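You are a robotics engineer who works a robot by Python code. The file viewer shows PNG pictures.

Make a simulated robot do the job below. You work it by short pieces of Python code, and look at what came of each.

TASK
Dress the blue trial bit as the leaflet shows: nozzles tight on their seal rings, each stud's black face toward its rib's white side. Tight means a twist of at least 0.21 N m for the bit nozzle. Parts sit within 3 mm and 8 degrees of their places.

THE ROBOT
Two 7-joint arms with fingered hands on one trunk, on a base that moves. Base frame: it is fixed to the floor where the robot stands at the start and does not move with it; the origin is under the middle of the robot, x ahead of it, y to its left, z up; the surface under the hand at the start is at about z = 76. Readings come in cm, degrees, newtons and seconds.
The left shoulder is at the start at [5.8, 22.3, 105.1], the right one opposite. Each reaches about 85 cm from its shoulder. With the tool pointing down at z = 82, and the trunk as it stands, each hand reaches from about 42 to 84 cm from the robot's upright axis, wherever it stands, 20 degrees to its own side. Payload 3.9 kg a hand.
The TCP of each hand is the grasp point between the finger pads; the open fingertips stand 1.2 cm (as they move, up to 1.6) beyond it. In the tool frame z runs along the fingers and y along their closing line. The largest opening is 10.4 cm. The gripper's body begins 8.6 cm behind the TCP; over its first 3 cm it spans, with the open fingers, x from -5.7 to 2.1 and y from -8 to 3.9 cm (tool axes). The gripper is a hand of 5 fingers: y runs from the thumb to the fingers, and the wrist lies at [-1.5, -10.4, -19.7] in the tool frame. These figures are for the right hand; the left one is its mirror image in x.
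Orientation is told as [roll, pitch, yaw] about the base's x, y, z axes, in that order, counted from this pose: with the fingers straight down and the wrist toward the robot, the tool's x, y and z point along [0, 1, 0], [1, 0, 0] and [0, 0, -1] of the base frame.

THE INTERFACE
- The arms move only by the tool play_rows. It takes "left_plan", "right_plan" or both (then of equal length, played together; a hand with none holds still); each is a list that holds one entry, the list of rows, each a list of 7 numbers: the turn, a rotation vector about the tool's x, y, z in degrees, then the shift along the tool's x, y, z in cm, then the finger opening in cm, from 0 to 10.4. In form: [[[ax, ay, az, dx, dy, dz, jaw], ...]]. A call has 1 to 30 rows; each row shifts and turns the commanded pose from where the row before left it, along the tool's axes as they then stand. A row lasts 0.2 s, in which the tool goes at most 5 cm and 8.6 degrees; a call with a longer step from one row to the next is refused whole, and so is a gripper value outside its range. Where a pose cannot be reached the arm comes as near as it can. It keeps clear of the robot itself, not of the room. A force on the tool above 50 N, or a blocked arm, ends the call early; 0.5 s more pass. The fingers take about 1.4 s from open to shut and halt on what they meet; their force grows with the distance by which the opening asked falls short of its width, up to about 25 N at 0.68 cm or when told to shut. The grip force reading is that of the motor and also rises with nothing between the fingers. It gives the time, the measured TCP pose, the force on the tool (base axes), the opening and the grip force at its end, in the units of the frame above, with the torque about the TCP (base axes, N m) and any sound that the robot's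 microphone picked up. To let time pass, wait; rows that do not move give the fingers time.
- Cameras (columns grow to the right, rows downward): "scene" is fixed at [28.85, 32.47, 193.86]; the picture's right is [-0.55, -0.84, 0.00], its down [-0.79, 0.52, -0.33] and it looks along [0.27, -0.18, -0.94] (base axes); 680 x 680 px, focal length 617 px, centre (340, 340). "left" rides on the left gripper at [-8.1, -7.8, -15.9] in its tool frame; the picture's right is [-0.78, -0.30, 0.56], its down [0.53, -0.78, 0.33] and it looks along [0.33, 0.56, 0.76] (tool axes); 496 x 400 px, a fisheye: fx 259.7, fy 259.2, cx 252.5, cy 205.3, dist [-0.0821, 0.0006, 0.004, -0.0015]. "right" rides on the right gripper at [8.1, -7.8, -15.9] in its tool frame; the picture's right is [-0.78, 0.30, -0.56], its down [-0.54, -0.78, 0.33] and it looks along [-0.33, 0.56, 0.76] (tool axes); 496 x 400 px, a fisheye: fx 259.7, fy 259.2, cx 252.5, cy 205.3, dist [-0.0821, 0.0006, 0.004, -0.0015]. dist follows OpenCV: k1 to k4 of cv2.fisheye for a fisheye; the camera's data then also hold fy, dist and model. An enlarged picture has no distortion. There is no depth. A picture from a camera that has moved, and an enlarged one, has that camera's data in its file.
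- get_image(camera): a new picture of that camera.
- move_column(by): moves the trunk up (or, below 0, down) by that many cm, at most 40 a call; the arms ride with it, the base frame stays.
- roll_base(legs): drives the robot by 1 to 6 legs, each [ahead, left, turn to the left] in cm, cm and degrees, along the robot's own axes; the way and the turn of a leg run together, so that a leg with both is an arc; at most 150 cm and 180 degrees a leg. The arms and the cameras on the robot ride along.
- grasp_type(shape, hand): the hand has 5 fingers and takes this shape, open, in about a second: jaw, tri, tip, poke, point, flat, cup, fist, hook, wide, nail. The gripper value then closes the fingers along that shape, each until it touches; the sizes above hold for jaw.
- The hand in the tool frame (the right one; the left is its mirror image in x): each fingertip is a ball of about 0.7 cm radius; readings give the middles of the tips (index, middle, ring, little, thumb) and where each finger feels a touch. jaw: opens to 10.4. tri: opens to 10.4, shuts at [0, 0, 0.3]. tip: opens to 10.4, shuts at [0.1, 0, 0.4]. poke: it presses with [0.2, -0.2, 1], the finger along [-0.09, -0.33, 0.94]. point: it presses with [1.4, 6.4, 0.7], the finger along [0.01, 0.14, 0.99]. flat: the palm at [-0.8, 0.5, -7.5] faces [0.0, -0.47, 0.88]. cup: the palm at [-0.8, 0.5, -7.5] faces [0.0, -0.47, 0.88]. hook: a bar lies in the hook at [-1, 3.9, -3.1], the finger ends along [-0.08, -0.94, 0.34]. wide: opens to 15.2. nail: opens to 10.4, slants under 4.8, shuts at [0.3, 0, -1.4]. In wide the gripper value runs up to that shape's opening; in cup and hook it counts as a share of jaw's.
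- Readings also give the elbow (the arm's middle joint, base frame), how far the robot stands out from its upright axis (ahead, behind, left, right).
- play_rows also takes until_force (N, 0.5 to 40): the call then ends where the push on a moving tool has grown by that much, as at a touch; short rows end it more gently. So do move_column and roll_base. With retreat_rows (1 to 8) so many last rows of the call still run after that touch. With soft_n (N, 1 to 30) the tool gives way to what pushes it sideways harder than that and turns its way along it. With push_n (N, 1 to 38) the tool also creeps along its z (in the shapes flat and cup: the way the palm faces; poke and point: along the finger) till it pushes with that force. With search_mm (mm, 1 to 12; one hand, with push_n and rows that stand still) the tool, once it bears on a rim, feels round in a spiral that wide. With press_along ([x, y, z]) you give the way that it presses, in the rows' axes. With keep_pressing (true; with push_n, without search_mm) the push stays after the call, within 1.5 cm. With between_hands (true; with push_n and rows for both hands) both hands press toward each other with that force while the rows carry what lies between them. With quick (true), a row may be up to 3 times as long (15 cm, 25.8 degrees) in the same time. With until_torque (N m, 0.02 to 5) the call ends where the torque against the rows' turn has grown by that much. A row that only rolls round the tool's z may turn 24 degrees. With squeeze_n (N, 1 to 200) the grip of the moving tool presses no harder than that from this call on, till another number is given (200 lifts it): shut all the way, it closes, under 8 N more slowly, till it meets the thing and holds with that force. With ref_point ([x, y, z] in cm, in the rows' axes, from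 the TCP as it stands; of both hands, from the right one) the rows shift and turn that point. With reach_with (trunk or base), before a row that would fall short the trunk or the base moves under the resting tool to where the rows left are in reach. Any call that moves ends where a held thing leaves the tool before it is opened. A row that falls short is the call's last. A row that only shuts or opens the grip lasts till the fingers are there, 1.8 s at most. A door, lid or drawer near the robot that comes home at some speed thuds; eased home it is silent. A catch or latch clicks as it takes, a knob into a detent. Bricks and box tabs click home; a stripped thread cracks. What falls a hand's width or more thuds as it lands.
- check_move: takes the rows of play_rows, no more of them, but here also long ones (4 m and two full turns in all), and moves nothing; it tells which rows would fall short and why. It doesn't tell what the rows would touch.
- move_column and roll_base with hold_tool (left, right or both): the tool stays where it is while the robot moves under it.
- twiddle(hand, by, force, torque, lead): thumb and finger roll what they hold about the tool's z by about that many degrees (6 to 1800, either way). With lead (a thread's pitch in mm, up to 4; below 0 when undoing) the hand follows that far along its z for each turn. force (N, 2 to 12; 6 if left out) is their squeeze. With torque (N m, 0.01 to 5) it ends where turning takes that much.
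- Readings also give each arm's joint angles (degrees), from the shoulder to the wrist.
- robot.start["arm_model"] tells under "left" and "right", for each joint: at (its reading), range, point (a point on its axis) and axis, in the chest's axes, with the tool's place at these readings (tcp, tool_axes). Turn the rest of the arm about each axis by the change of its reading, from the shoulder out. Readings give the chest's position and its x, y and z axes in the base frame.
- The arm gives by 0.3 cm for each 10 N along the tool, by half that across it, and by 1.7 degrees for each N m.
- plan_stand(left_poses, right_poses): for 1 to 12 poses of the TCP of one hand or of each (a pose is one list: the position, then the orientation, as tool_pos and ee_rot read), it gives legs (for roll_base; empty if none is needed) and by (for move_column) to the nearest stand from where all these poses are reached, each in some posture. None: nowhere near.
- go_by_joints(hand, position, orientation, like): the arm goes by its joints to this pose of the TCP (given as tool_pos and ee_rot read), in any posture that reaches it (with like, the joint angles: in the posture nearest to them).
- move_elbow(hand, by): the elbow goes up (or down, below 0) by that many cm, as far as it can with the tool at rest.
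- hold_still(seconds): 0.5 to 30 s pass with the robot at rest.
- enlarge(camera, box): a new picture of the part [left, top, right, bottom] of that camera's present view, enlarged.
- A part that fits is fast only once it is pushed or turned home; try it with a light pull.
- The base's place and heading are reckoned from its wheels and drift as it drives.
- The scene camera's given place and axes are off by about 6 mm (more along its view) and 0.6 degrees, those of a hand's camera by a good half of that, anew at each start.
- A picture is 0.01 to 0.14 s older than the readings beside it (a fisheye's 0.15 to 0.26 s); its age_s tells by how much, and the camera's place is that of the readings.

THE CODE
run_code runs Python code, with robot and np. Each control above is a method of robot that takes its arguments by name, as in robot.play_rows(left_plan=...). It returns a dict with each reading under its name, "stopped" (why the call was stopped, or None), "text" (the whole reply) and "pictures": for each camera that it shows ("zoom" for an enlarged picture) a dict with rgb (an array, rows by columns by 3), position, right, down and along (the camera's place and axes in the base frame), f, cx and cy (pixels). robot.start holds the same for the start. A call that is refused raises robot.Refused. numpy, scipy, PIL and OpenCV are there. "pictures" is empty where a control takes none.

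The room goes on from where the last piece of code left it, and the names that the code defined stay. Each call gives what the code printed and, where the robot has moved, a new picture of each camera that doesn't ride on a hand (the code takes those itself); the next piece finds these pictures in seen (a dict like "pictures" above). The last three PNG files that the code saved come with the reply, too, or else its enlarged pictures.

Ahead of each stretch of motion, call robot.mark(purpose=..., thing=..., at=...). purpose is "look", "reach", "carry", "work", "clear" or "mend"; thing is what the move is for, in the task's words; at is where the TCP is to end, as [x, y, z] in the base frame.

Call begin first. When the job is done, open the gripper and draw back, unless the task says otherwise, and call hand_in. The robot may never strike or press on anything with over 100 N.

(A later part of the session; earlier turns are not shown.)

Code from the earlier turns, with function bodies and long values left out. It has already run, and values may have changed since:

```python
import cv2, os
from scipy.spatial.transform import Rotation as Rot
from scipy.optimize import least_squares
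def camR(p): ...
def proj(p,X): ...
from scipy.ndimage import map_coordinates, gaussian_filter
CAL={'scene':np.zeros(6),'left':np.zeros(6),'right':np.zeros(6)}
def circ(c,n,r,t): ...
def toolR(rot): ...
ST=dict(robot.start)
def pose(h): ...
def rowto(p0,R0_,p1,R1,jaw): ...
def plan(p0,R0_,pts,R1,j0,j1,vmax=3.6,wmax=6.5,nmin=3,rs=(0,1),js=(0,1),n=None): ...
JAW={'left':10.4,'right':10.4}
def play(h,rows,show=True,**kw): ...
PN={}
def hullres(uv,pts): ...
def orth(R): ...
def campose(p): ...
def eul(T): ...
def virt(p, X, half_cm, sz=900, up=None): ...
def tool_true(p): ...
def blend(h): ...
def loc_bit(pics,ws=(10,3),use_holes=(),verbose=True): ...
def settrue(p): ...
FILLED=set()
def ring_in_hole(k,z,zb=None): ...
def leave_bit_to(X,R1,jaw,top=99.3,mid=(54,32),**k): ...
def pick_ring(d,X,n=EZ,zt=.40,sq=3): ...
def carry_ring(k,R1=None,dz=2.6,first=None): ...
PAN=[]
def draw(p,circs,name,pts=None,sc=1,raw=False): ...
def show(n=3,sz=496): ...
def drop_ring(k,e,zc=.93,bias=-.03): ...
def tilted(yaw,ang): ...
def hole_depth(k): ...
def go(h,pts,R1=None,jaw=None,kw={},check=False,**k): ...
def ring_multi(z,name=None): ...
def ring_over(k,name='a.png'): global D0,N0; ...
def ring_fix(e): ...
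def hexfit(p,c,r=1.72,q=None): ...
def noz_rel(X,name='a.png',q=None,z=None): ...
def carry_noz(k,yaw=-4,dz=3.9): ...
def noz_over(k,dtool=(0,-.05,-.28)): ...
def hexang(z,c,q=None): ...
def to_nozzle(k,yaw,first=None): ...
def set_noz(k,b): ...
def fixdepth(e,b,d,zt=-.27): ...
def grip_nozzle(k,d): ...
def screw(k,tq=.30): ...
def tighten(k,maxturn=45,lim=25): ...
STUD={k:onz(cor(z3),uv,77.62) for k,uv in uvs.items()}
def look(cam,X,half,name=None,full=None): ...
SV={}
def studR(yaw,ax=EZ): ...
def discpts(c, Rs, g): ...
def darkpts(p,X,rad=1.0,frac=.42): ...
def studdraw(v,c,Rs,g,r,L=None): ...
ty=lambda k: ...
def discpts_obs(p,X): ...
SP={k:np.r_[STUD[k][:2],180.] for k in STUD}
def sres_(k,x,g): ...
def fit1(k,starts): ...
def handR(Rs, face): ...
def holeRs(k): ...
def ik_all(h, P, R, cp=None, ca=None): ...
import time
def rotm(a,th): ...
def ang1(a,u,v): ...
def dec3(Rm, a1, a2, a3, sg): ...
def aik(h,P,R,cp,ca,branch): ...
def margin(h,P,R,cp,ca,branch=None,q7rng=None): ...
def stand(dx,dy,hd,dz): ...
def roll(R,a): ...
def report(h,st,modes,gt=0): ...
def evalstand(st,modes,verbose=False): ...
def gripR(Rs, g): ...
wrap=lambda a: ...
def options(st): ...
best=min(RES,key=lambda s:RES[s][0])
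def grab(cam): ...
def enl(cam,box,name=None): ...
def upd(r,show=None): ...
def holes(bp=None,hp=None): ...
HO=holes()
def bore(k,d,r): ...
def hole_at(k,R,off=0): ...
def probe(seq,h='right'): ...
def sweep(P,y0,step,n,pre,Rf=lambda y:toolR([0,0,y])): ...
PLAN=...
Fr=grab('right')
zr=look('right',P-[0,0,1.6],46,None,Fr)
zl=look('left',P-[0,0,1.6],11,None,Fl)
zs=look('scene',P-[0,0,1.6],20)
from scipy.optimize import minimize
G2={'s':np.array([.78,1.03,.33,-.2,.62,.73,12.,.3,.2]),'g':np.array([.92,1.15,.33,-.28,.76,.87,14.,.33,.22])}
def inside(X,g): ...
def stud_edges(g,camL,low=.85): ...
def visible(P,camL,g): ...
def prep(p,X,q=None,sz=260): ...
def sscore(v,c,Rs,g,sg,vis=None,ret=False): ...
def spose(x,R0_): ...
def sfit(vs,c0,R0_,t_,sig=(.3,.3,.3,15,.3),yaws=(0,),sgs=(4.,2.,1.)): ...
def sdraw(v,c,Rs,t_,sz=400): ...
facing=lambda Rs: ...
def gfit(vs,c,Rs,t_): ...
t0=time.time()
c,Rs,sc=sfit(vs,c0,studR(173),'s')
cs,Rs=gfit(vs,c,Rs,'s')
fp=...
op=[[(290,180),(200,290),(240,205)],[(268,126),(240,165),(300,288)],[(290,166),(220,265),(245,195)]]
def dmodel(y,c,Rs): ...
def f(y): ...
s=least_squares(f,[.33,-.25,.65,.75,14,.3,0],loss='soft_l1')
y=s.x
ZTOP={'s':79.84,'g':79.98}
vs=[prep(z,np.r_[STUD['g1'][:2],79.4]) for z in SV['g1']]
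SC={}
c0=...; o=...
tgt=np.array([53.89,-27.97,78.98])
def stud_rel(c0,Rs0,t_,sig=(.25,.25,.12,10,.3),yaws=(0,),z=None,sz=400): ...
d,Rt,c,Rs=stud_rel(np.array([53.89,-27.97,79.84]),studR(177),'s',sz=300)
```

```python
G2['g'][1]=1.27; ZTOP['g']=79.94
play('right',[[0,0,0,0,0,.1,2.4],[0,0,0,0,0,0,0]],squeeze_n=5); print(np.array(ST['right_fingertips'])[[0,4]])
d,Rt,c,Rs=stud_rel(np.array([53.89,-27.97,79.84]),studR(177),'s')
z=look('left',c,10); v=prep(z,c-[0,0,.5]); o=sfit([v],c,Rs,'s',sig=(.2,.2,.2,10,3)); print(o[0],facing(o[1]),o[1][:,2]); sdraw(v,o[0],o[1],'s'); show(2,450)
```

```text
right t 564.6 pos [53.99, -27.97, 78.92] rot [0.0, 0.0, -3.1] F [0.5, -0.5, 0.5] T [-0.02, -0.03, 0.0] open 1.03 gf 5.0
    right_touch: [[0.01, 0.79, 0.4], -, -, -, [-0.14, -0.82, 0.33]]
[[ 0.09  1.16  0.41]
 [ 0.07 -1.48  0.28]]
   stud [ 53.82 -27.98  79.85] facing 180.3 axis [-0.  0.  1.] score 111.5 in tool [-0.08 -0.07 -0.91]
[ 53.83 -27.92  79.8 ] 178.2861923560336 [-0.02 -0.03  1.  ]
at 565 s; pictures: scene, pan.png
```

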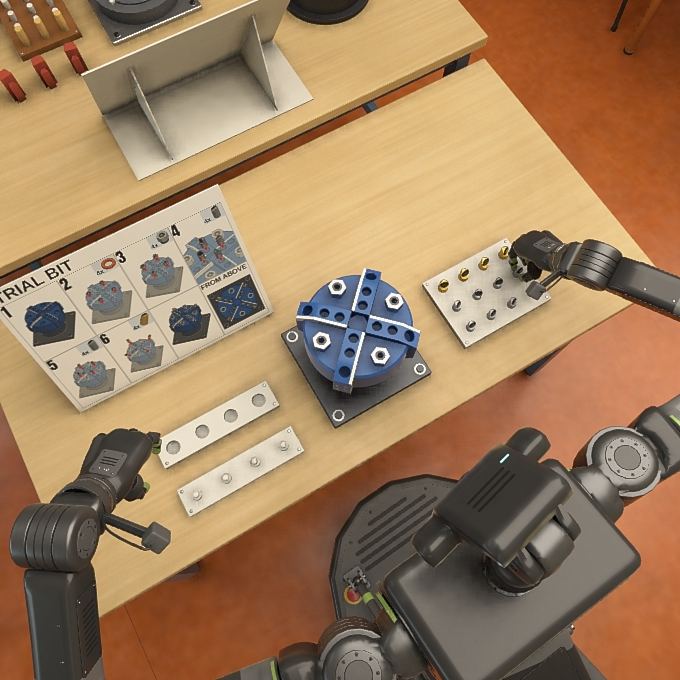

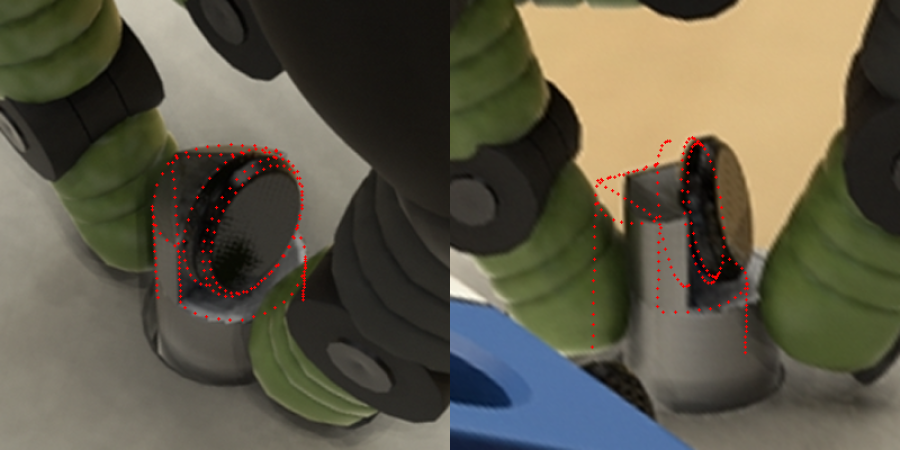

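```python
HELD={}
def place_R(k):
    return holeRs(k)@HELD['R'].T
def carry_stud(k,up=1.1,rs=(.12,.92),mid=None,wmax=7.5):
    P,T=pose('right'); R1=place_R(k); ax=HO[k][1]; X=HO[k][0]+ax*(HELD['L']+up)-R1@HELD['d']
    robot.mark(purpose='carry',thing='stud',at=list(X-ax*(up+1)))
    y0=eul(T)[2]; y0=y0-360 if y0>90 else y0; y1=eul(R1)[2]; y1=y1-360 if y1>90 else y1
    A0=Rot.from_matrix(T@toolR([0,0,y0]).T).as_rotvec(); A1=Rot.from_matrix(R1@toolR([0,0,y1]).T).as_rotvec()
    Rf=lambda u:Rot.from_rotvec(A0*(1-u)+A1*u*u).as_matrix()@toolR([0,0,y0+(y1-y0)*u])
    go('right',[P+[0,0,3],P+[0,0,10],[P[0],min(P[1]+8,-13),99.5],mid or [(P[0]+X[0])/2,(X[1]-9)/2,104],X+ax*5,X+ax*2.5,X],Rf,check=True,rs=rs,wmax=wmax)
def go(h,pts,R1=None,jaw=None,kw={},check=False,**k):
    p,R=pose(h); R1=R if R1 is None else R1
    rows,poses=plan(p,R,pts,R1,JAW[h],JAW[h] if jaw is None else jaw,**k)
    if check:
        st=int(np.ceil(len(rows)/30)); ps=poses[::-1][::st][::-1]; o=probe(ps,h)
        if o is not None: print('short at',o,ps[o[0]][0],eul(ps[o[0]][1])); raise Exception('reach')
    for i in range(0,len(rows),30):
        r=play(h,rows[i:i+30],**kw)
        if r['stopped'] and 'until_force' not in kw: raise Exception('stopped')
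    p,R=pose(h); print('   rows',len(rows),'err',p-poses[-1][0],np.degrees(Rot.from_matrix(R@poses[-1][1].T).as_rotvec()),'q',ST[h+'_joint angles'])
    return r
def loc_hand(h,X,half=40,wide=105):
    F=grab(h); zb=look(h,[58.4,9.3,95],wide if h=='right' else 58,None,F); z=look(h,X,half,None,F)
    loc_bit([zb,z] if h=='right' else [zb],use_holes=[k for k in HO if k not in FILLED],verbose=(h=='right')); 
    if h=='right': settrue(z)
    return z
def stud_over(k,tilt=3,sz=450,use=('left','scene'),dsig=.12):
    P,T=campose(grab('right')); c0=P+T@HELD['d']; z=loc_hand('right',c0-(T@HELD['R'])[:,2]*1.2,46); P,T=pose('right')
    c0=P+T@HELD['d']; R0_=T@HELD['R']; X=c0-R0_[:,2]*1.2; t_=HELD['t']; vs=[prep(z,X)]
    if 'left' in use: vs.append(prep(loc_hand('left',X,12),X))
    if 'scene' in use: vs.append(prep(look('scene',X,14),X))
    c,Rs,sc=sfit(vs,c0,R0_,t_,sig=(dsig,dsig,dsig,8,tilt)); H_=holeRs(k); e=H_.T@(c-Rs[:,2]*HELD['L']-HO[k][0]); rv=np.degrees(Rot.from_matrix(H_.T@Rs).as_rotvec())
    print('   TCP',P,eul(T),'stud in tool',T.T@(c-P),'score',[round(sscore(v,c,Rs,G2[t_],1.)) for v in vs],'\n   foot in hole axes',e,'rot',rv)
    for v in vs:
        sdraw(v,c,Rs,t_,sz); s_=sz/260
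        for cc,col in ((HO[k],(0,255,0)),((c-Rs[:,2]*HELD['L'],Rs[:,2],G2[t_][0]),(255,255,0))):
            for u in proj(v,circ(*cc,np.linspace(0,2*np.pi,30)))*s_: cv2.circle(PAN[-1],(int(u[0]),int(u[1])),1,col,-1)
    return c,Rs,e,rv
T=pose('right')[1]; HELD.update(d=np.array([-.04,-.08,-.9]),R=T.T@studR(178.8),t='s',L=3.2)
carry_stud('W1'); print(np.array(ST['right_fingertips'])[[0,4]])
c,Rs,e,rv=stud_over('W1'); show(3,500)
```

```text
right t 570.3 pos [60.84, 11.43, 98.55] rot [0.1, 0.0, -50.3] F [0.6, -0.1, -0.6] T [-0.02, -0.02, -0.02] open 1.0 gf 4.8
    right_touch: [[0.05, 0.87, 0.41], -, -, -, [-0.17, -0.79, 0.3]]
   rows 23 err [-0.24 -0.04  0.19] [ 0.1  -0.05  0.3 ] q [136.1, 10.2, -109.6, 95.3, -84.4, 99.0, -53.9]
[[ 0.09  1.16  0.41]
 [ 0.07 -1.48  0.28]]
   loc [ 0.02  0.07  0.06 -0.11 -0.05  0.07] n [47, 8] 295 res 0.44
   TCP [60.87 11.46 98.43] [  0.13  -0.   -50.38] stud in tool [-0.05 -0.09 -0.94] score [98, 35, 34] 
   foot in hole axes [0.18 0.1  1.22] rot [ 1.38 -2.14  0.69]
at 570 s; pictures: scene, pan.png
```

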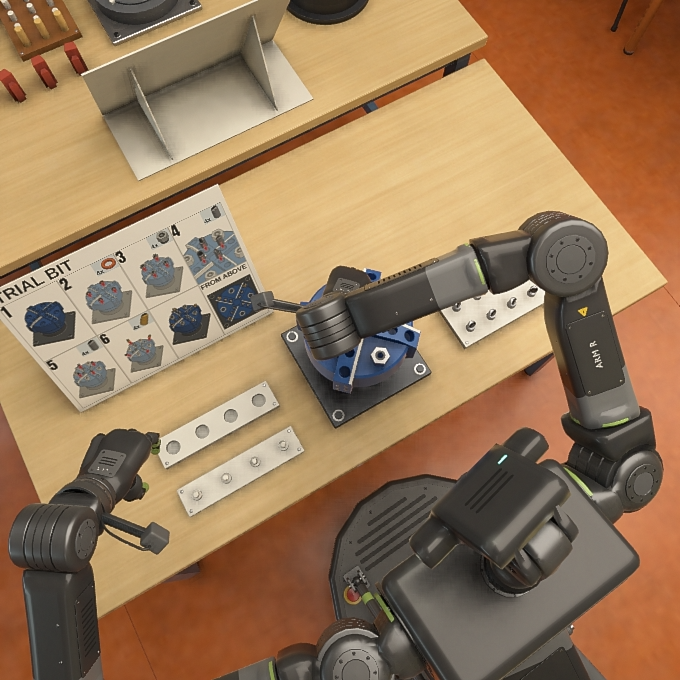

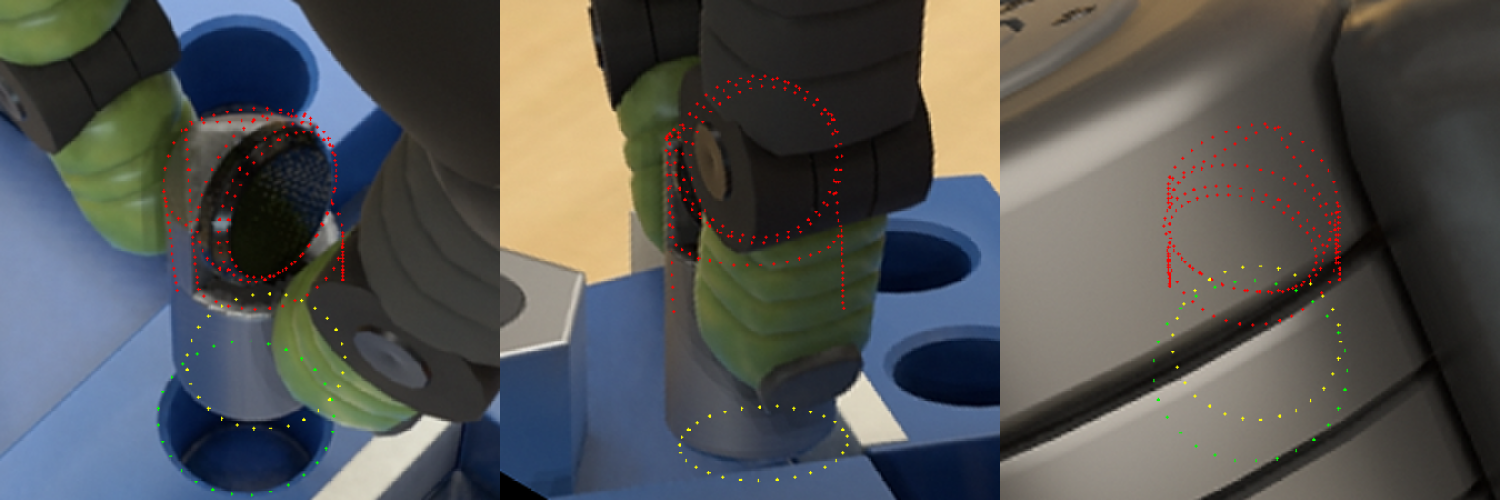

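```python
_stud_edges0=stud_edges; LOW={'v':.85,'foot':False}
def stud_edges(g,camL):
    P,Tn=_stud_edges0(g,camL,LOW['v'])
    if LOW['foot']:
        a=np.arctan2(camL[1],camL[0])+np.linspace(-1.45,1.45,25); c=np.stack([(g[0]-.02)*np.cos(a),(g[0]-.02)*np.sin(a),0*a-g[1]-LOW['v']],1)
        P=np.vstack([P,(c[1:]+c[:-1])/2]); Tn=np.vstack([Tn,(c[1:]-c[:-1])*1.5])
    return P,Tn
_sscore0=sscore
def sscore(v,c,Rs,g,sg,vis=None,ret=False):
    camL=Rs.T@(v['position']-c); P,Tn=stud_edges(g,camL)
    if vis is None:
        vis=visible(P,camL,g)
        if v.get('caps') is not None:   # hide what lies behind the fingers
            W=c+P@Rs.T; d=v['position']-W; d/=np.linalg.norm(d,axis=1)[:,None]
            for X,r in v['caps']:
                tt=np.maximum(((X-W)*d).sum(1),0); vis&=np.linalg.norm(W+d*tt[:,None]-X,axis=1)>r
    if ret: return vis,proj(v,c+P[vis]@Rs.T)
    P=P[vis];Tn=Tn[vis]; uv=proj(v,c+P@Rs.T); tg=proj(v,c+(P+Tn*.2)@Rs.T)-uv; ln=np.linalg.norm(tg,axis=1)+1e-6; co=[uv[:,1]-.5,uv[:,0]-.5]
    gx,gy=[map_coordinates(a,co,order=1) for a in v['G'][sg]]; e=abs(gx*tg[:,1]-gy*tg[:,0])/ln
    return (np.tanh(e/.35)*np.minimum(ln,1.6)*(map_coordinates(v['ok'],co,order=0) if v.get('caps') is None else 1)).sum()
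def finger_caps():
    P,T=pose('right'); f=np.array(ST['right_fingertips']); o=[]
    for i,sg in ((0,1),(4,-1)):
        for s_ in np.arange(0,6,.5): o.append((P+T@(np.array([0,f[i,1],.42 if i==0 else .3])+s_*np.array([0,sg*.45,-.9])),min(1.15,.72+.14*s_)))
    return o
def stud_over(k,tilt=3,sz=450,use=('left',),dsig=.12,sunk=0):
    P,T=campose(grab('right')); c0=P+T@HELD['d']; z=loc_hand('right',c0-(T@HELD['R'])[:,2]*1.4,46); P,T=pose('right')
    c0=P+T@HELD['d']; R0_=T@HELD['R']; X=c0-R0_[:,2]*1.4; t_=HELD['t']; vs=[prep(z,X)]; H_=holeRs(k)
    out=(c0-HO[k][0])@H_[:,2]-G2[t_][1]; full=HELD['L']-G2[t_][1]; LOW.update(v=min(full,out-.05),foot=out>full)
    if 'left' in use: vs.append(prep(loc_hand('left',X,12),X))
    if 'scene' in use: vs.append(prep(look('scene',X,14),X))
    for v in vs: v['caps']=finger_caps()
    c,Rs,sc=sfit(vs,c0,R0_,t_,sig=(dsig,dsig,dsig,8,tilt)); e=H_.T@(c-Rs[:,2]*HELD['L']-HO[k][0]); rv=np.degrees(Rot.from_matrix(H_.T@Rs).as_rotvec())
    print('   TCP',P,eul(T),'stud in tool',T.T@(c-P),'score',[round(sscore(v,c,Rs,G2[t_],1.)) for v in vs],'\n   foot in hole axes',e,'rot',rv)
    for v in vs:
        sdraw(v,c,Rs,t_,sz); s_=sz/260
        for u in proj(v,circ(*HO[k],np.linspace(0,2*np.pi,30)))*s_: cv2.circle(PAN[-1],(int(u[0]),int(u[1])),1,(0,255,0),-1)
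    stud_over.last=(vs,c,Rs); return c,Rs,e,rv
HELD['L']=3.0; c,Rs,e,rv=stud_over('W1'); vs=stud_over.last[0]
for L in (2.85,2.9,2.95,3.0,3.05,3.1):
    LOW['v']=L-1.03; o=sfit(vs,c,Rs,'s',sig=(.1,.1,.1,8,3),sgs=(2.,1.)); print(L,o[2],o[0],end='; ')
show(2,550)
```

```text
loc [ 0.04  0.08  0.07 -0.11 -0.06  0.08] n [45, 8] 288 res 0.45
   TCP [60.87 11.46 98.43] [  0.12   0.02 -50.38] stud in tool [-0.09 -0.08 -0.89] score [154, 55] 
   foot in hole axes [ 0.08 -0.01  1.36] rot [-1.33 -0.44 -2.1 ]
2.85 193.5 [60.74 11.43 99.24]; 2.9 201.5 [60.76 11.45 99.29]; 2.95 200.0 [60.75 11.48 99.34]; 3.0 202.7 [60.76 11.45 99.3 ]; 3.05 203.3 [60.75 11.47 99.32]; 3.1 202.5 [60.74 11.46 99.32];
at 570 s; pictures: pan.png
```

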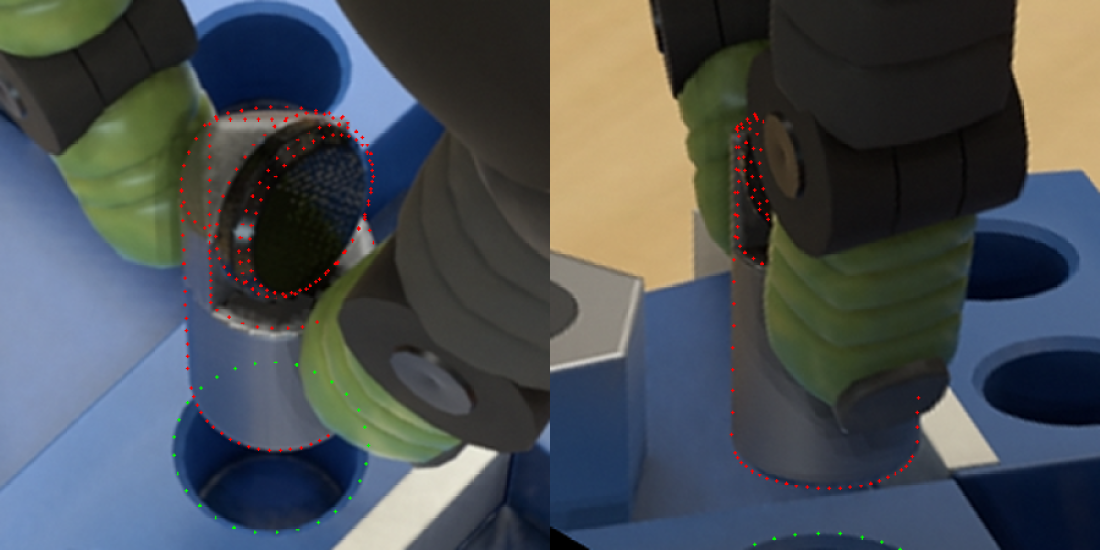

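```python
def insert(k,c,Rs,e,rv,depth=.72,gain=(0,0,.7),jaw=0):
    P,T=pose('right'); H_=holeRs(k); dR=Rot.from_rotvec(H_@np.radians(-rv*np.array(gain))).as_matrix()
    foot=c-Rs[:,2]*HELD['L']; rows=[]; p,R=P,T; n1=max(2,int(np.ceil((e[2]-.3)/.45))); hs=list(np.linspace(e[2],.3,n1+1)[1:])+list(np.linspace(.3,-depth,6)[1:])
    for i,hh in enumerate(hs):
        u=min(1,(i+1)/max(1,n1-1)); dRu=Rot.from_rotvec(Rot.from_matrix(dR).as_rotvec()*u).as_matrix()
        ft=HO[k][0]+H_@np.array([e[0]*(1-u),e[1]*(1-u),hh]); pn=ft+dRu@(P-foot); Rn=dRu@T
        rows.append([float(x) for x in rowto(p,R,pn,Rn,jaw)]); p,R=pn,Rn
    return play('right',rows,until_force=4)
insert('W1',c,Rs,e,rv); HELD['d']=np.array([-.08,-.08,-.89])
c,Rs,e,rv=stud_over('W1'); show(2,450)
```

```text
right t 572.3 pos [60.94, 11.49, 96.5] rot [-0.1, -0.1, -49.1] F [1.1, 0.0, -0.4] T [0.02, 0.02, -0.02] open 1.01 gf 5.0
    right_touch: [[0.09, 0.72, 0.41], -, -, -, [-0.07, -0.79, 0.21]]
   loc [ 0.19  0.21 -0.    0.17 -0.05  0.02] n [44, 10] 293 res 0.47
   TCP [60.83 11.32 96.47] [  0.03   0.09 -49.03] stud in tool [-0.05 -0.14 -0.9 ] score [127, 43] 
   foot in hole axes [-0.04  0.03 -0.59] rot [-2.16  1.14  2.09]
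at 572 s; pictures: scene, pan.png
```

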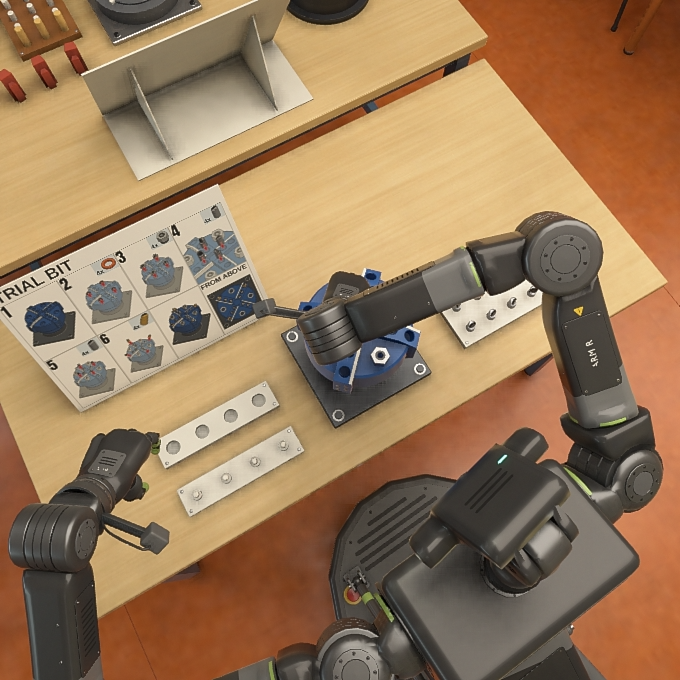

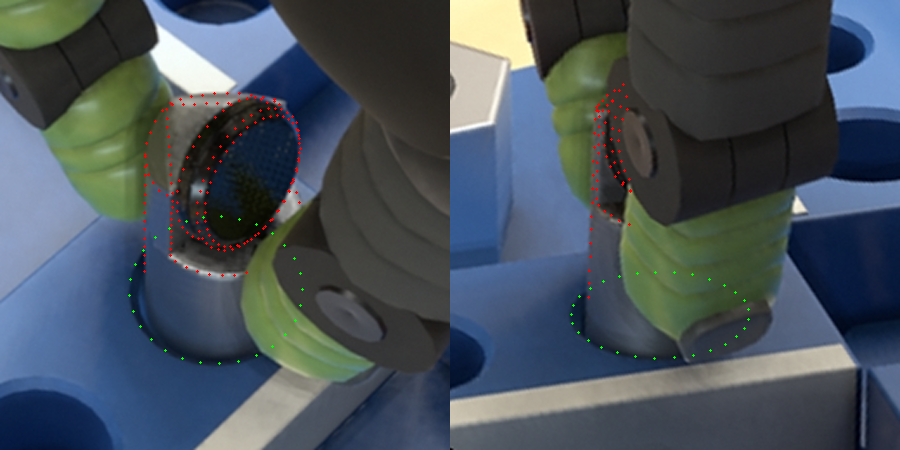

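```python
def release_stud(k,dz,jaw=2.3):
    robot.mark(purpose='clear',thing='stud',at=list(pose('right')[0]))
    play('right',[[0,0,0,0,0,float(dz),0]]+[[0,0,0,0,0,0,j] for j in (1.3,1.8,jaw)]); FILLED.add(k)
def seated(k,t_,cams=('right','left'),sz=400,caps=True,yaws=(0,)):
    H_=holeRs(k); top={'s':1.5,'g':SEATG}[t_]; c0=HO[k][0]+H_[:,2]*top; X=c0-H_[:,2]*.6; LOW.update(v=top-G2[t_][1]-.02,foot=False)
    vs=[prep(look('scene',X,10) if cm=='scene' else loc_hand(cm,X,40 if cm=='right' else 12),X) for cm in cams]
    if caps:
        for v in vs: v['caps']=finger_caps()
    best=max([sfit(vs,c0+H_[:,2]*dz,H_,t_,sig=(.08,.08,.15,12,1.5),yaws=yaws) for dz in ((0,.35,.7) if caps else (0,))],key=lambda o:o[2]); c,Rs,sc=best
    print('   ',k,'top in hole axes',H_.T@(c-HO[k][0]),'rot',np.degrees(Rot.from_matrix(H_.T@Rs).as_rotvec()),[round(sscore(v,c,Rs,G2[t_],1.)) for v in vs])
    for v in vs: sdraw(v,c,Rs,t_,sz)
    return H_.T@(c-HO[k][0]),np.degrees(Rot.from_matrix(H_.T@Rs).as_rotvec())
SEATG=1.7
release_stud('W1',.18); o=seated('W1','s'); show(2,450)
```

```text
right t 574.4 pos [60.93, 11.35, 96.32] rot [-0.1, 0.0, -49.1] F [0.1, -0.5, 0.4] T [-0.02, -0.02, -0.01] open 2.06 gf 0.1
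    right_mean force: [-0.04, -0.04, -0.28]
   loc [ 0.02  0.13 -0.01  0.03  0.05  0.06] n [42, 11] 205 res 0.46
    W1 top in hole axes [ 0.01 -0.07  1.47] rot [ 0.66 -0.56 -1.26] [129, 60]
at 574 s; pictures: scene, pan.png
```

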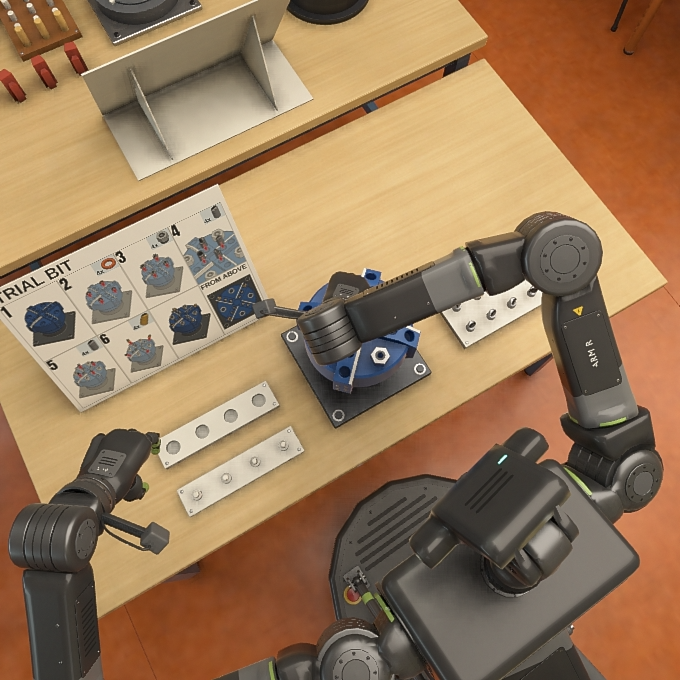

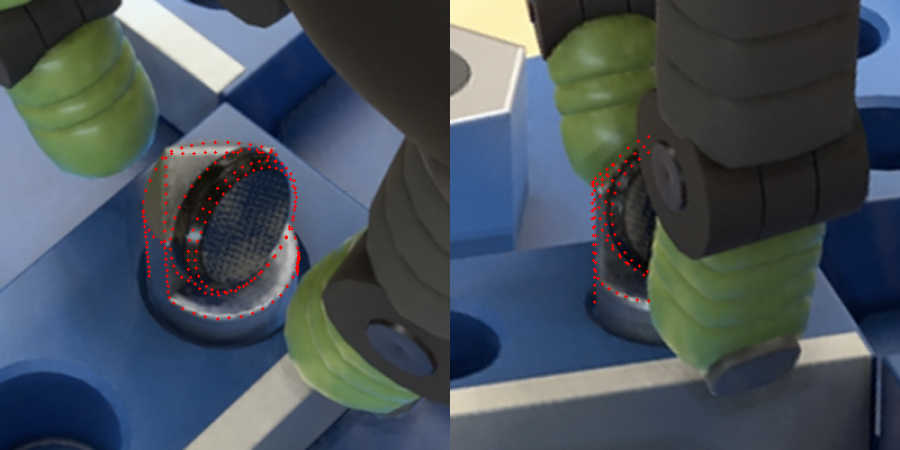

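```python
import inspect
print(pose('right'), eul(pose('right')[1]))
print(PLAN); print(FILLED); print(HELD); print(LOW)
for k in HO: print(k,np.round(HO[k][0],2),np.round(HO[k][1],3),HO[k][2])
```

```text
(array([60.89, 11.35, 96.23]), array([[ 0.76,  0.66,  0.  ],
       [ 0.66, -0.76, -0.  ],
       [ 0.  ,  0.  , -1.  ]])) [  0.04  -0.05 -49.04]
{'W1': ('m4', -7), 'S1': ('m3', -108), 'E1': ('f3', -71), 'N1': ('f4', -36), 'N2': ('m2', -35), 'W2': ('f1', -4), 'S2': ('f2', 4), 'E2': ('m1', -160)}
{'C', 'W1', 'B', 'D', 'A'}
{'d': array([-0.08, -0.08, -0.89]), 'R': array([[-0.03, -1.  ,  0.  ],
       [-1.  ,  0.03,  0.  ],
       [-0.  , -0.  , -1.  ]]), 't': 's', 'L': 3.0}
{'v': np.float64(0.44999999999999996), 'foot': False}
N1 [60.38  6.96 94.96] [0. 0. 1.] 0.918
N2 [62.16  4.93 94.96] [0. 0. 1.] 0.918
N3 [64.33  2.45 94.22] [ 0.28 -0.32  0.91] 1.063
A [65.53  8.82 93.55] [0. 0. 1.] 1.386173532870966
W1 [60.82 11.46 94.96] [0. 0. 1.] 0.918
W2 [62.85 13.24 94.96] [0. 0. 1.] 0.918
W3 [65.18 15.28 94.22] [0.32 0.28 0.91] 1.063
D [58.82 16.47 93.55] [0. 0. 1.] 1.386173532870966
S1 [56.3  11.63 94.96] [0. 0. 1.] 0.918
S2 [54.52 13.66 94.96] [0. 0. 1.] 0.918
S3 [52.34 16.14 94.21] [-0.28  0.32  0.91] 1.063
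C [51.16  9.76 93.55] [0. 0. 1.] 1.386173532870966
E1 [55.86  7.12 94.96] [0. 0. 1.] 0.918
E2 [53.84  5.34 94.96] [0. 0. 1.] 0.918
E3 [51.51  3.3  94.22] [-0.32 -0.28  0.91] 1.063
B [57.87  2.11 93.55] [0. 0. 1.] 1.386173532870966
at 574 s; pictures: none, as the robot has not moved
```

```python
print(G2,SC,SEATG)
from PIL import Image
s=grab('scene'); Image.fromarray(s['rgb']).save('s.png')
l=grab('left'); Image.fromarray(l['rgb']).save('l.png')
```

```text
{'s': array([ 0.79,  1.03,  0.35, -0.21,  0.69,  0.75, 13.57,  0.31,  0.14]), 'g': array([ 0.93,  1.27,  0.4 , -0.25,  0.82,  0.89, 13.57,  0.34,  0.17])} {'g1': (array([ 59.96, -13.45,  79.83]), np.float64(158.044770331314)), 'g2': (array([ 59.64, -18.43,  79.94]), np.float64(179.24042059780055)), 'g3': (array([ 59.31, -23.41,  79.95]), np.float64(188.8981222156865)), 'g4': (array([ 58.98, -28.39,  79.94]), np.float64(203.17540621034453)), 'm1': (array([ 54.94, -13.11,  79.74]), np.float64(203.38250606176615)), 'm2': (array([ 54.58, -18.11,  79.84]), np.float64(147.7123983481407)), 'm3': (array([ 54.28, -23.05,  79.82]), np.float64(161.16810656977935)), 'm4': (array([ 53.96, -28.06,  79.8 ]), np.float64(179.34653429142406)), 'f1': (array([ 49.97, -12.8 ,  79.63]), np.float64(179.50279087934493)), 'f2': (array([ 49.63, -17.79,  79.75]), np.float64(189.13356542093845)), 'f3': (array([ 49.31, -22.78,  79.8 ]), np.float64(204.350329821323)), 'f4': (array([ 48.95, -27.68,  79.8 ]), np.float64(146.053611854467))} 1.7
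at 574 s; pictures: s.png, l.png
```

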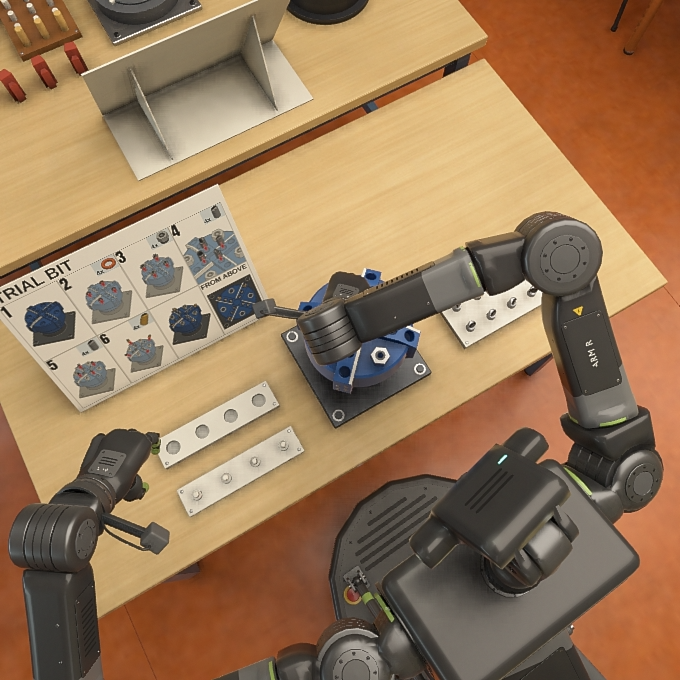

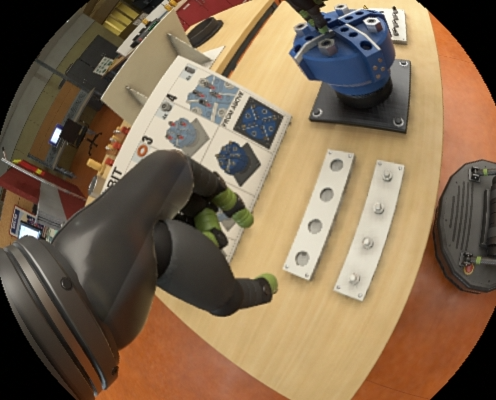

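```python
print(ST['right_fingertips'])
def reach_stud(nm,yaw,jaw=2.7,R1=None,hz=82.3,mid=None,lift=None):
    P,T=pose('right'); X=np.array([SC[nm][0][0],SC[nm][0][1],hz]); R1=toolR([0,0,yaw]) if R1 is None else R1
    robot.mark(purpose='reach',thing='stud',at=list(X-[0,0,3.3]))
    y0=eul(T)[2]; y0=y0-360 if y0>90 else y0
    A0=Rot.from_matrix(T@toolR([0,0,y0]).T).as_rotvec(); A1=Rot.from_matrix(R1@toolR([0,0,yaw]).T).as_rotvec()
    Rf=lambda u:Rot.from_rotvec(A0*(1-u)**2+A1*u).as_matrix()@toolR([0,0,y0+(yaw-y0)*u])
    ax=-T[:,2] if lift is None else lift
    go('right',[P+ax*2.5,P+ax*5.5,mid or [(P[0]+X[0])/2,(P[1]-9)/2,104],[X[0],min(X[1]+8,-13),100],X+[0,0,12],X+[0,0,4],X],Rf,jaw=jaw,check=True,rs=(.08,.88),js=(.15,.6),wmax=7.5)
reach_stud('m3',-108)
LOW.update(v=.85,foot=False)
c0=np.r_[SC['m3'][0][:2],79.84]
d,Rt,c,Rs=stud_rel(c0,studR(SC['m3'][1]),'s')
show(1)
```

```text
[[-0.03, 1.85, 0.51], [-0.81, -0.39, -4.8], [-2.48, -0.73, -5.63], [-3.62, -0.91, -6.23], [0.01, -1.95, 0.32]]
right t 579.1 pos [54.48, -23.03, 82.41] rot [-0.3, 0.0, -107.7] F [-0.6, -0.7, 0.2] T [0.01, -0.01, 0.01] open 2.28 gf 0.1
   rows 21 err [ 0.03 -0.02  0.11] [0.09 0.29 0.3 ] q [127.4, 54.1, -132.8, 108.8, -95.4, 100.7, -24.0]
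   stud [ 54.26 -22.91  79.82] facing 158.6 axis [-0.  0.  1.] score 110.3 in tool [-0.03 -0.21  2.54]
at 579 s; pictures: scene, pan.png
```

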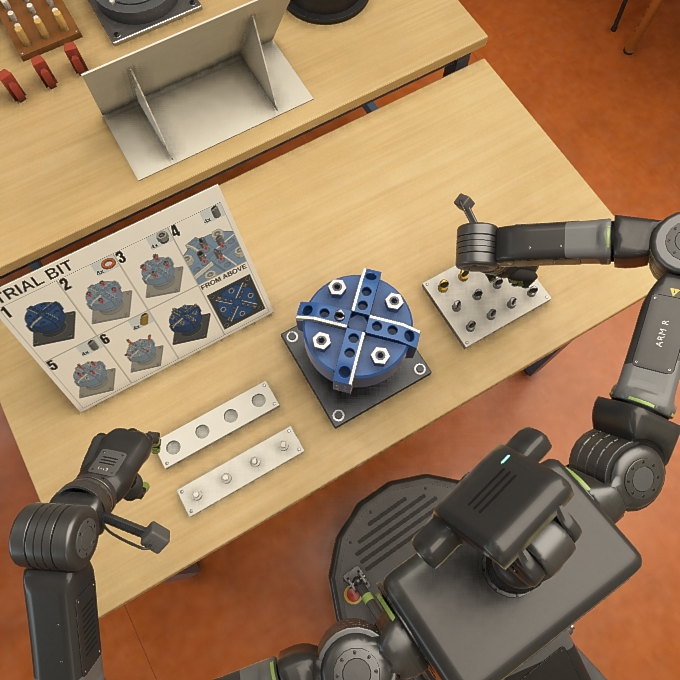

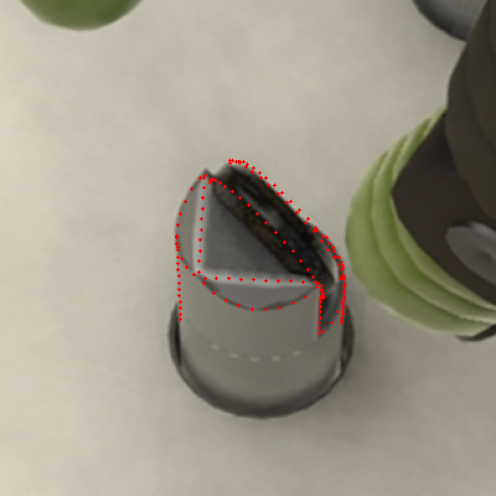

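```python
seated('W1','s',cams=('scene',),caps=False)
def pick_stud(d,Rt,t_='s',L=3.0,want=(0,-.05,-.9),jaw=None,dyaw=0):
    P,T=pose('right'); c=P+T@d; T1=roll(T,dyaw) if dyaw else T; X=c-T1@np.array(want); Rs=T@Rt
    robot.mark(purpose='reach',thing='stud',at=list(X))
    go('right',[X-T1[:,2]*2.2,X-T1[:,2]*1.2,X],T1,jaw=jaw,vmax=1.1,rs=(0,.5),js=(0,.5),kw=dict(until_force=5))
    if ST.get('stopped'): print('STOP',ST['stopped'])
    return T1.T@Rs
Rg=pick_stud(d,Rt)
print(ST['right_fingertips'])
c0=np.r_[SC['m3'][0][:2],79.84]
d2,Rt2,c2,Rs2=stud_rel(c,Rs,'s',sig=(.15,.15,.1,8,.3))
show(3)
```

```text
W1 top in hole axes [ 0.01 -0.02  1.51] rot [-0.05 -1.91  3.57] [152]
STOPPED: stopped in row 5 (right hand): the force on the tool changed by as much as was asked; the commanded pose now lies on the row's line, as far along as the tool got
right t 581.5 pos [54.54, -23.04, 78.91] rot [-0.3, -0.1, -107.8] F [0.1, -1.2, 1.2] T [0.0, 0.04, -0.02] open 2.34 gf 0.1
    right_touch: [[0.32, 2.21, 1.35], -, -, -, -]
   rows 5 err [ 0.09 -0.15 -0.04] [-0.08  0.1  -0.11] q [122.2, 54.2, -131.1, 108.4, -98.4, 99.1, -22.0]
STOP stopped in row 5 (right hand): the force on the tool changed by as much as was asked; the commanded pose now lies on the row's line, as far along as the tool got
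[[-0.04, 2.05, 0.37], [-1.0, -0.39, -4.71], [-2.48, -0.73, -5.63], [-3.64, -0.81, -6.18], [-0.01, -2.12, 0.23]]
   stud [ 54.41 -22.96  79.81] facing 156.8 axis [-0.  0.  1.] score 96.3 in tool [-0.   -0.   -0.88]
at 581 s; pictures: scene, pan.png
```

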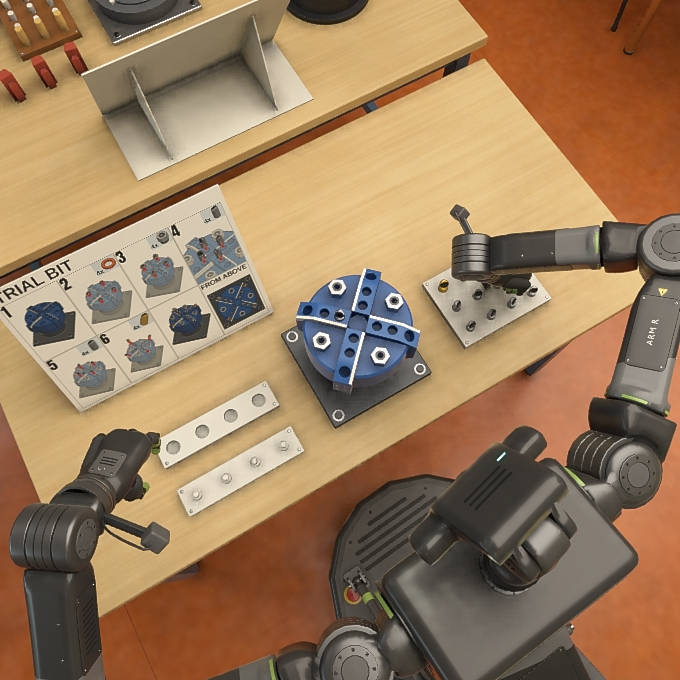

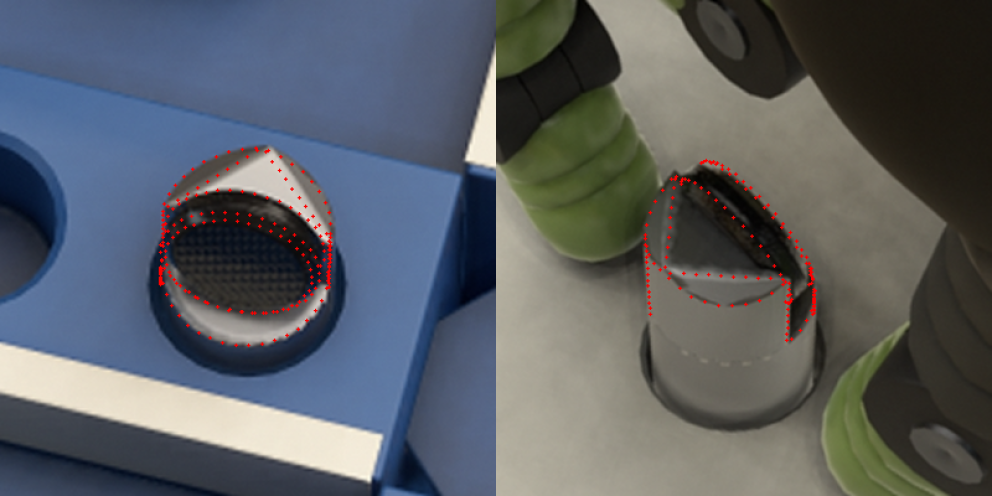

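```python
play('right',[[0,0,0,0,0,-.12,2.2],[0,0,0,0,0,0,0]],squeeze_n=5)
print(ST['right_fingertips'])
def held_fit(c,Rs,t_='s',L=3.0,sz=450):
    F=blend('right'); z=look('right',c-Rs[:,2]*.5,40,None,F); v=prep(z,c-Rs[:,2]*.5); v['caps']=finger_caps()
    c,Rs,sc=sfit([v],c,Rs,t_,sig=(.12,.12,.1,8,2)); P,T=tool_true(z); sdraw(v,c,Rs,t_,sz)
    print('   held',c,'facing',round(facing(Rs),1),'axis',Rs[:,2],'score',sc,'in tool',T.T@(c-P)); HELD.update(d=T.T@(c-P),R=T.T@Rs,t=t_,L=L); return c,Rs
c3,Rs3=held_fit(c2,Rs2)
show(1)
```

```text
right t 583.5 pos [54.35, -22.85, 79.03] rot [-0.2, 0.0, -107.7] F [-0.6, -1.0, -0.9] T [0.0, 0.01, 0.0] open 0.94 gf 5.2
    right_touch: [[0.14, 0.85, 0.43], -, -, -, [0.08, -0.72, 0.31]]
[[0.11, 1.28, 0.49], [-0.9, -0.32, -5.55], [-2.51, -0.66, -6.25], [-3.58, -0.71, -6.78], [0.03, -1.28, 0.32]]
   held [ 54.35 -22.89  79.82] facing 160.5 axis [-0.01  0.02  1.  ] score 79.7 in tool [ 0.14  0.03 -0.93]
at 584 s; pictures: scene, pan.png
```

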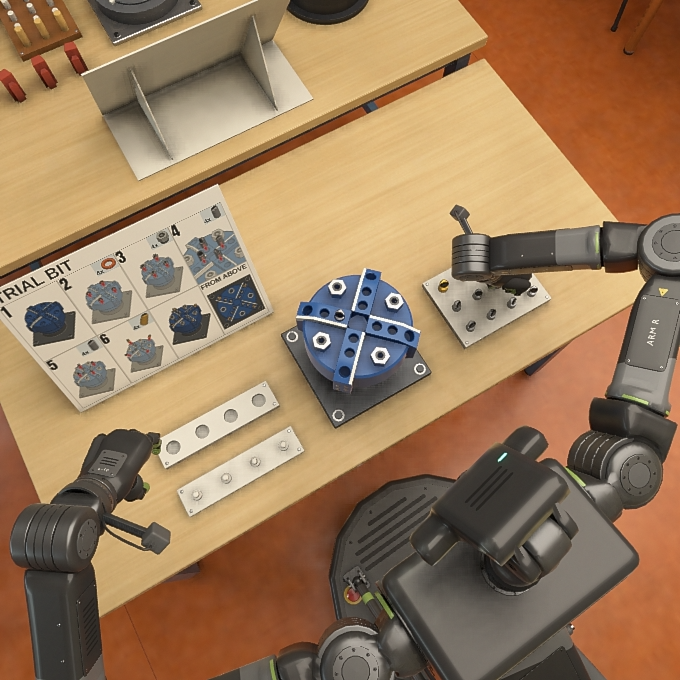

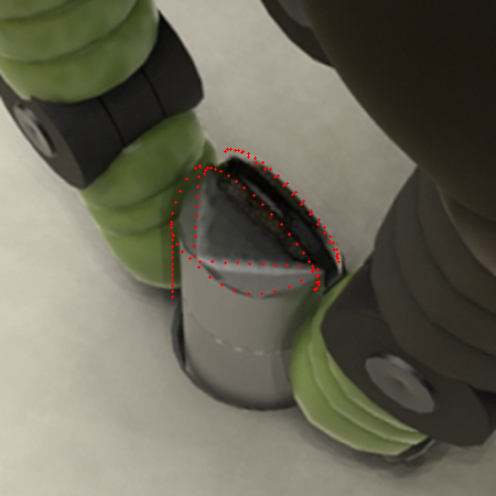

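```python
P,T=pose('right'); HELD.update(d=np.array([.07,.02,-.8]),R=T.T@studR(158.5),t='s',L=3.0)
print(eul(place_R('S1')))
carry_stud('S1')
c,Rs,e,rv=stud_over('S1')
show(2)
```

```text
[ -0.15  -0.03 -44.98]
right t 588.7 pos [56.53, 11.66, 98.33] rot [-0.1, -0.1, -45.3] F [-0.2, 0.2, -1.0] T [0.01, 0.02, -0.01] open 0.94 gf 4.8
    right_touch: [[0.0, 0.85, 0.39], -, -, -, [0.24, -0.71, 0.3]]
   rows 21 err [0.13 0.03 0.07] [-0.02 -0.08 -0.32] q [139.7, 11.9, -108.6, 105.7, -82.2, 96.9, -50.5]
   loc [-0.03  0.15  0.1   0.16  0.06  0.04] n [56, 18] 284 res 0.48
   TCP [56.46 11.68 98.17] [  0.02   0.06 -45.3 ] stud in tool [ 0.18 -0.08 -0.93] score [122, 64] 
   foot in hole axes [-0.34  0.09  1.14] rot [ 2.01  0.08 -4.07]
at 589 s; pictures: scene, pan.png
```

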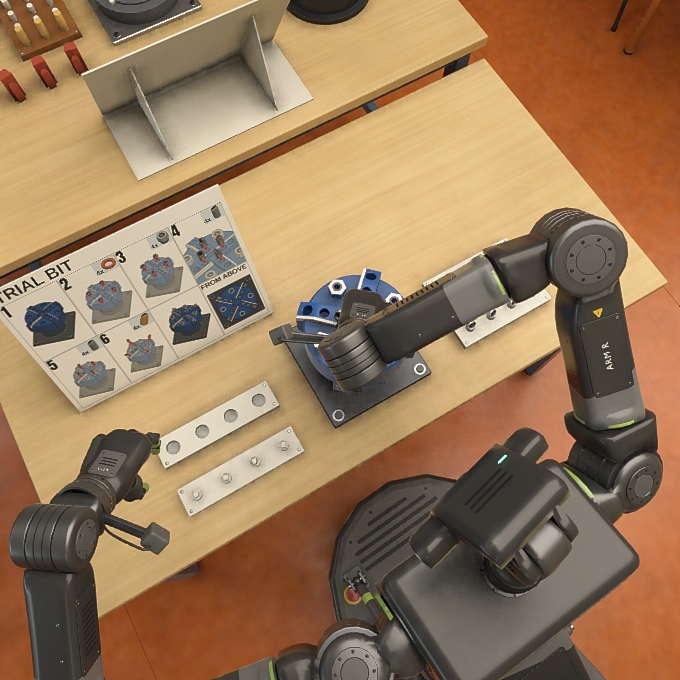

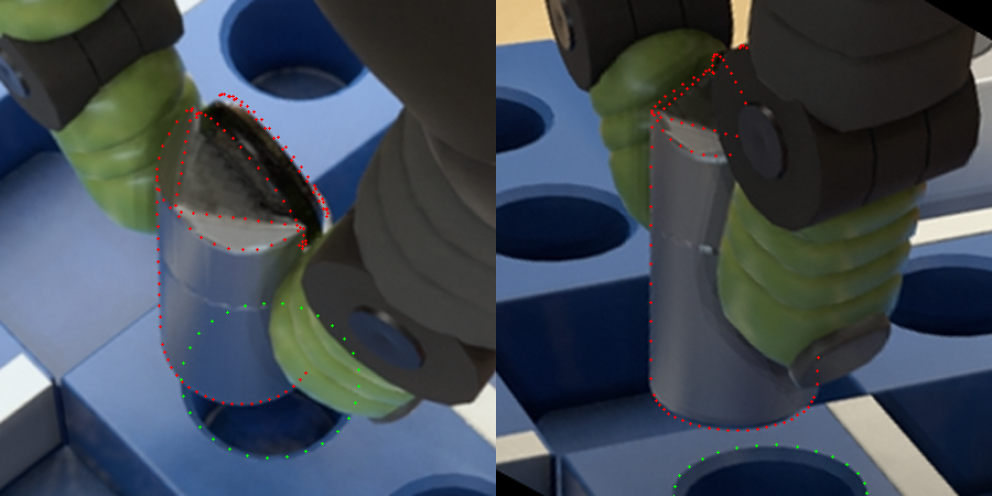

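```python
HELD.update(d=pose('right')[1].T@(c-pose('right')[0]),R=pose('right')[1].T@Rs)
insert('S1',c,Rs,e,rv)
c,Rs,e,rv=stud_over('S1')
show(2)
```

```text
right t 590.5 pos [56.25, 11.41, 96.54] rot [0.3, 0.0, -42.3] F [-0.9, 1.2, -0.6] T [0.01, 0.0, 0.01] open 0.85 gf 4.8
    right_touch: [[0.07, 0.81, 0.39], -, -, -, [0.15, -0.79, 0.43]]
   loc [-0.18  0.21  0.04  0.14  0.05 -0.03] n [47, 10] 270 res 0.38
   TCP [56.17 11.38 96.41] [  0.52   0.04 -42.11] stud in tool [ 0.17 -0.13 -0.96] score [95, 41] 
   foot in hole axes [ 0.02  0.09 -0.58] rot [ 2.48  1.84 -1.48]
at 591 s; pictures: scene, pan.png
```

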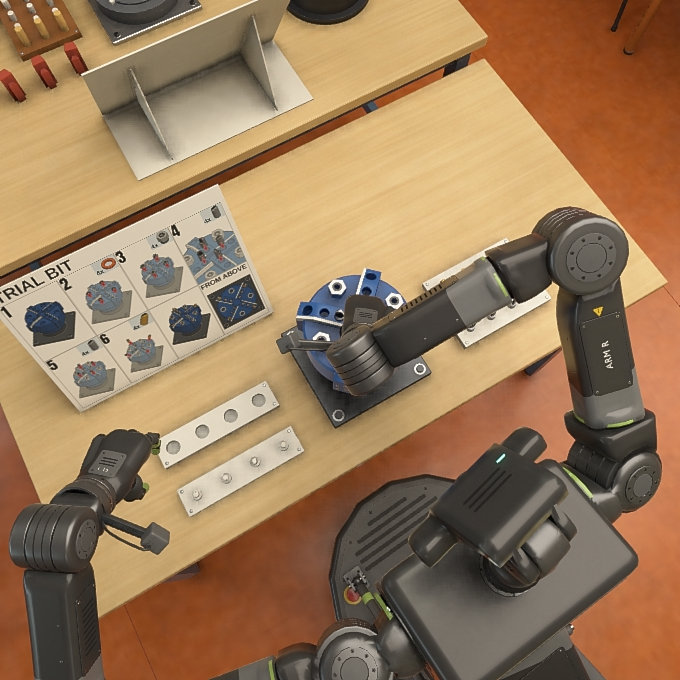

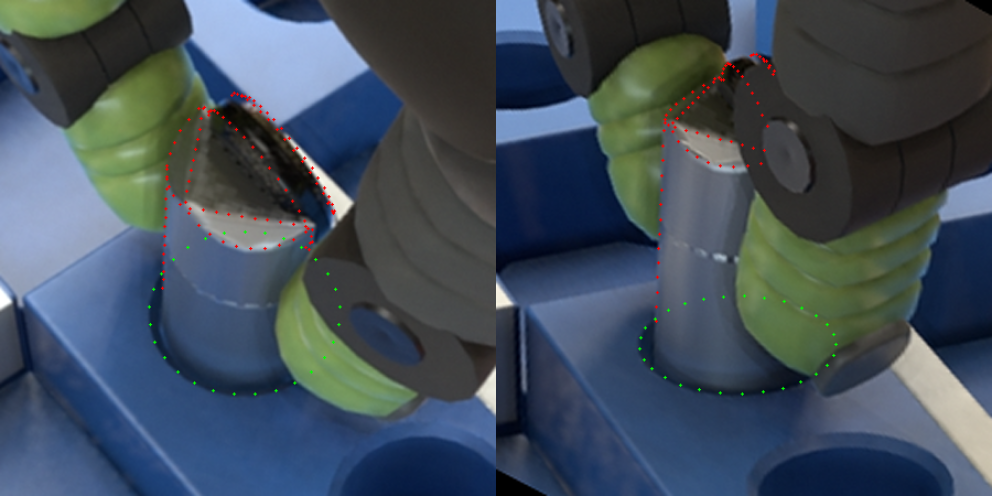

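```python
vs,c,Rs=stud_over.last; H_=holeRs('S1')
for y in (-10,-5,0,5,10):
    R0_=roll(H_,y) if False else H_@Rot.from_euler('z',y,degrees=True).as_matrix()
    c_,R_,sc=sfit(vs,c-[0,0,.08],R0_,'s',sig=(.15,.15,.15,8,2.5),sgs=(2.,1.))
    print(y,H_.T@(c_-HO['S1'][0]),np.degrees(Rot.from_matrix(H_.T@R_).as_rotvec()),sc,[round(sscore(v,c_,R_,G2['s'],1.)) for v in vs])
    if y==-10 or sc>best[2]: best=(c_,R_,sc)
for v in vs: sdraw(v,best[0],best[1],'s',600)
show(2,600)
```

```text
-10 [ 0.16 -0.04  2.33] [ 1.36  3.54 -7.36] 125.7 [89, 38]
-5 [0.14 0.   2.33] [ 1.69  2.31 -3.49] 126.5 [92, 36]
0 [ 0.13 -0.02  2.41] [ 0.94  2.73 -0.91] 128.2 [92, 39]
5 [ 0.12 -0.03  2.4 ] [ 1.38  2.07 -1.  ] 127.8 [95, 41]
10 [ 0.11 -0.03  2.41] [1.88 1.92 1.03] 126.2 [93, 39]
at 591 s; pictures: pan.png
```

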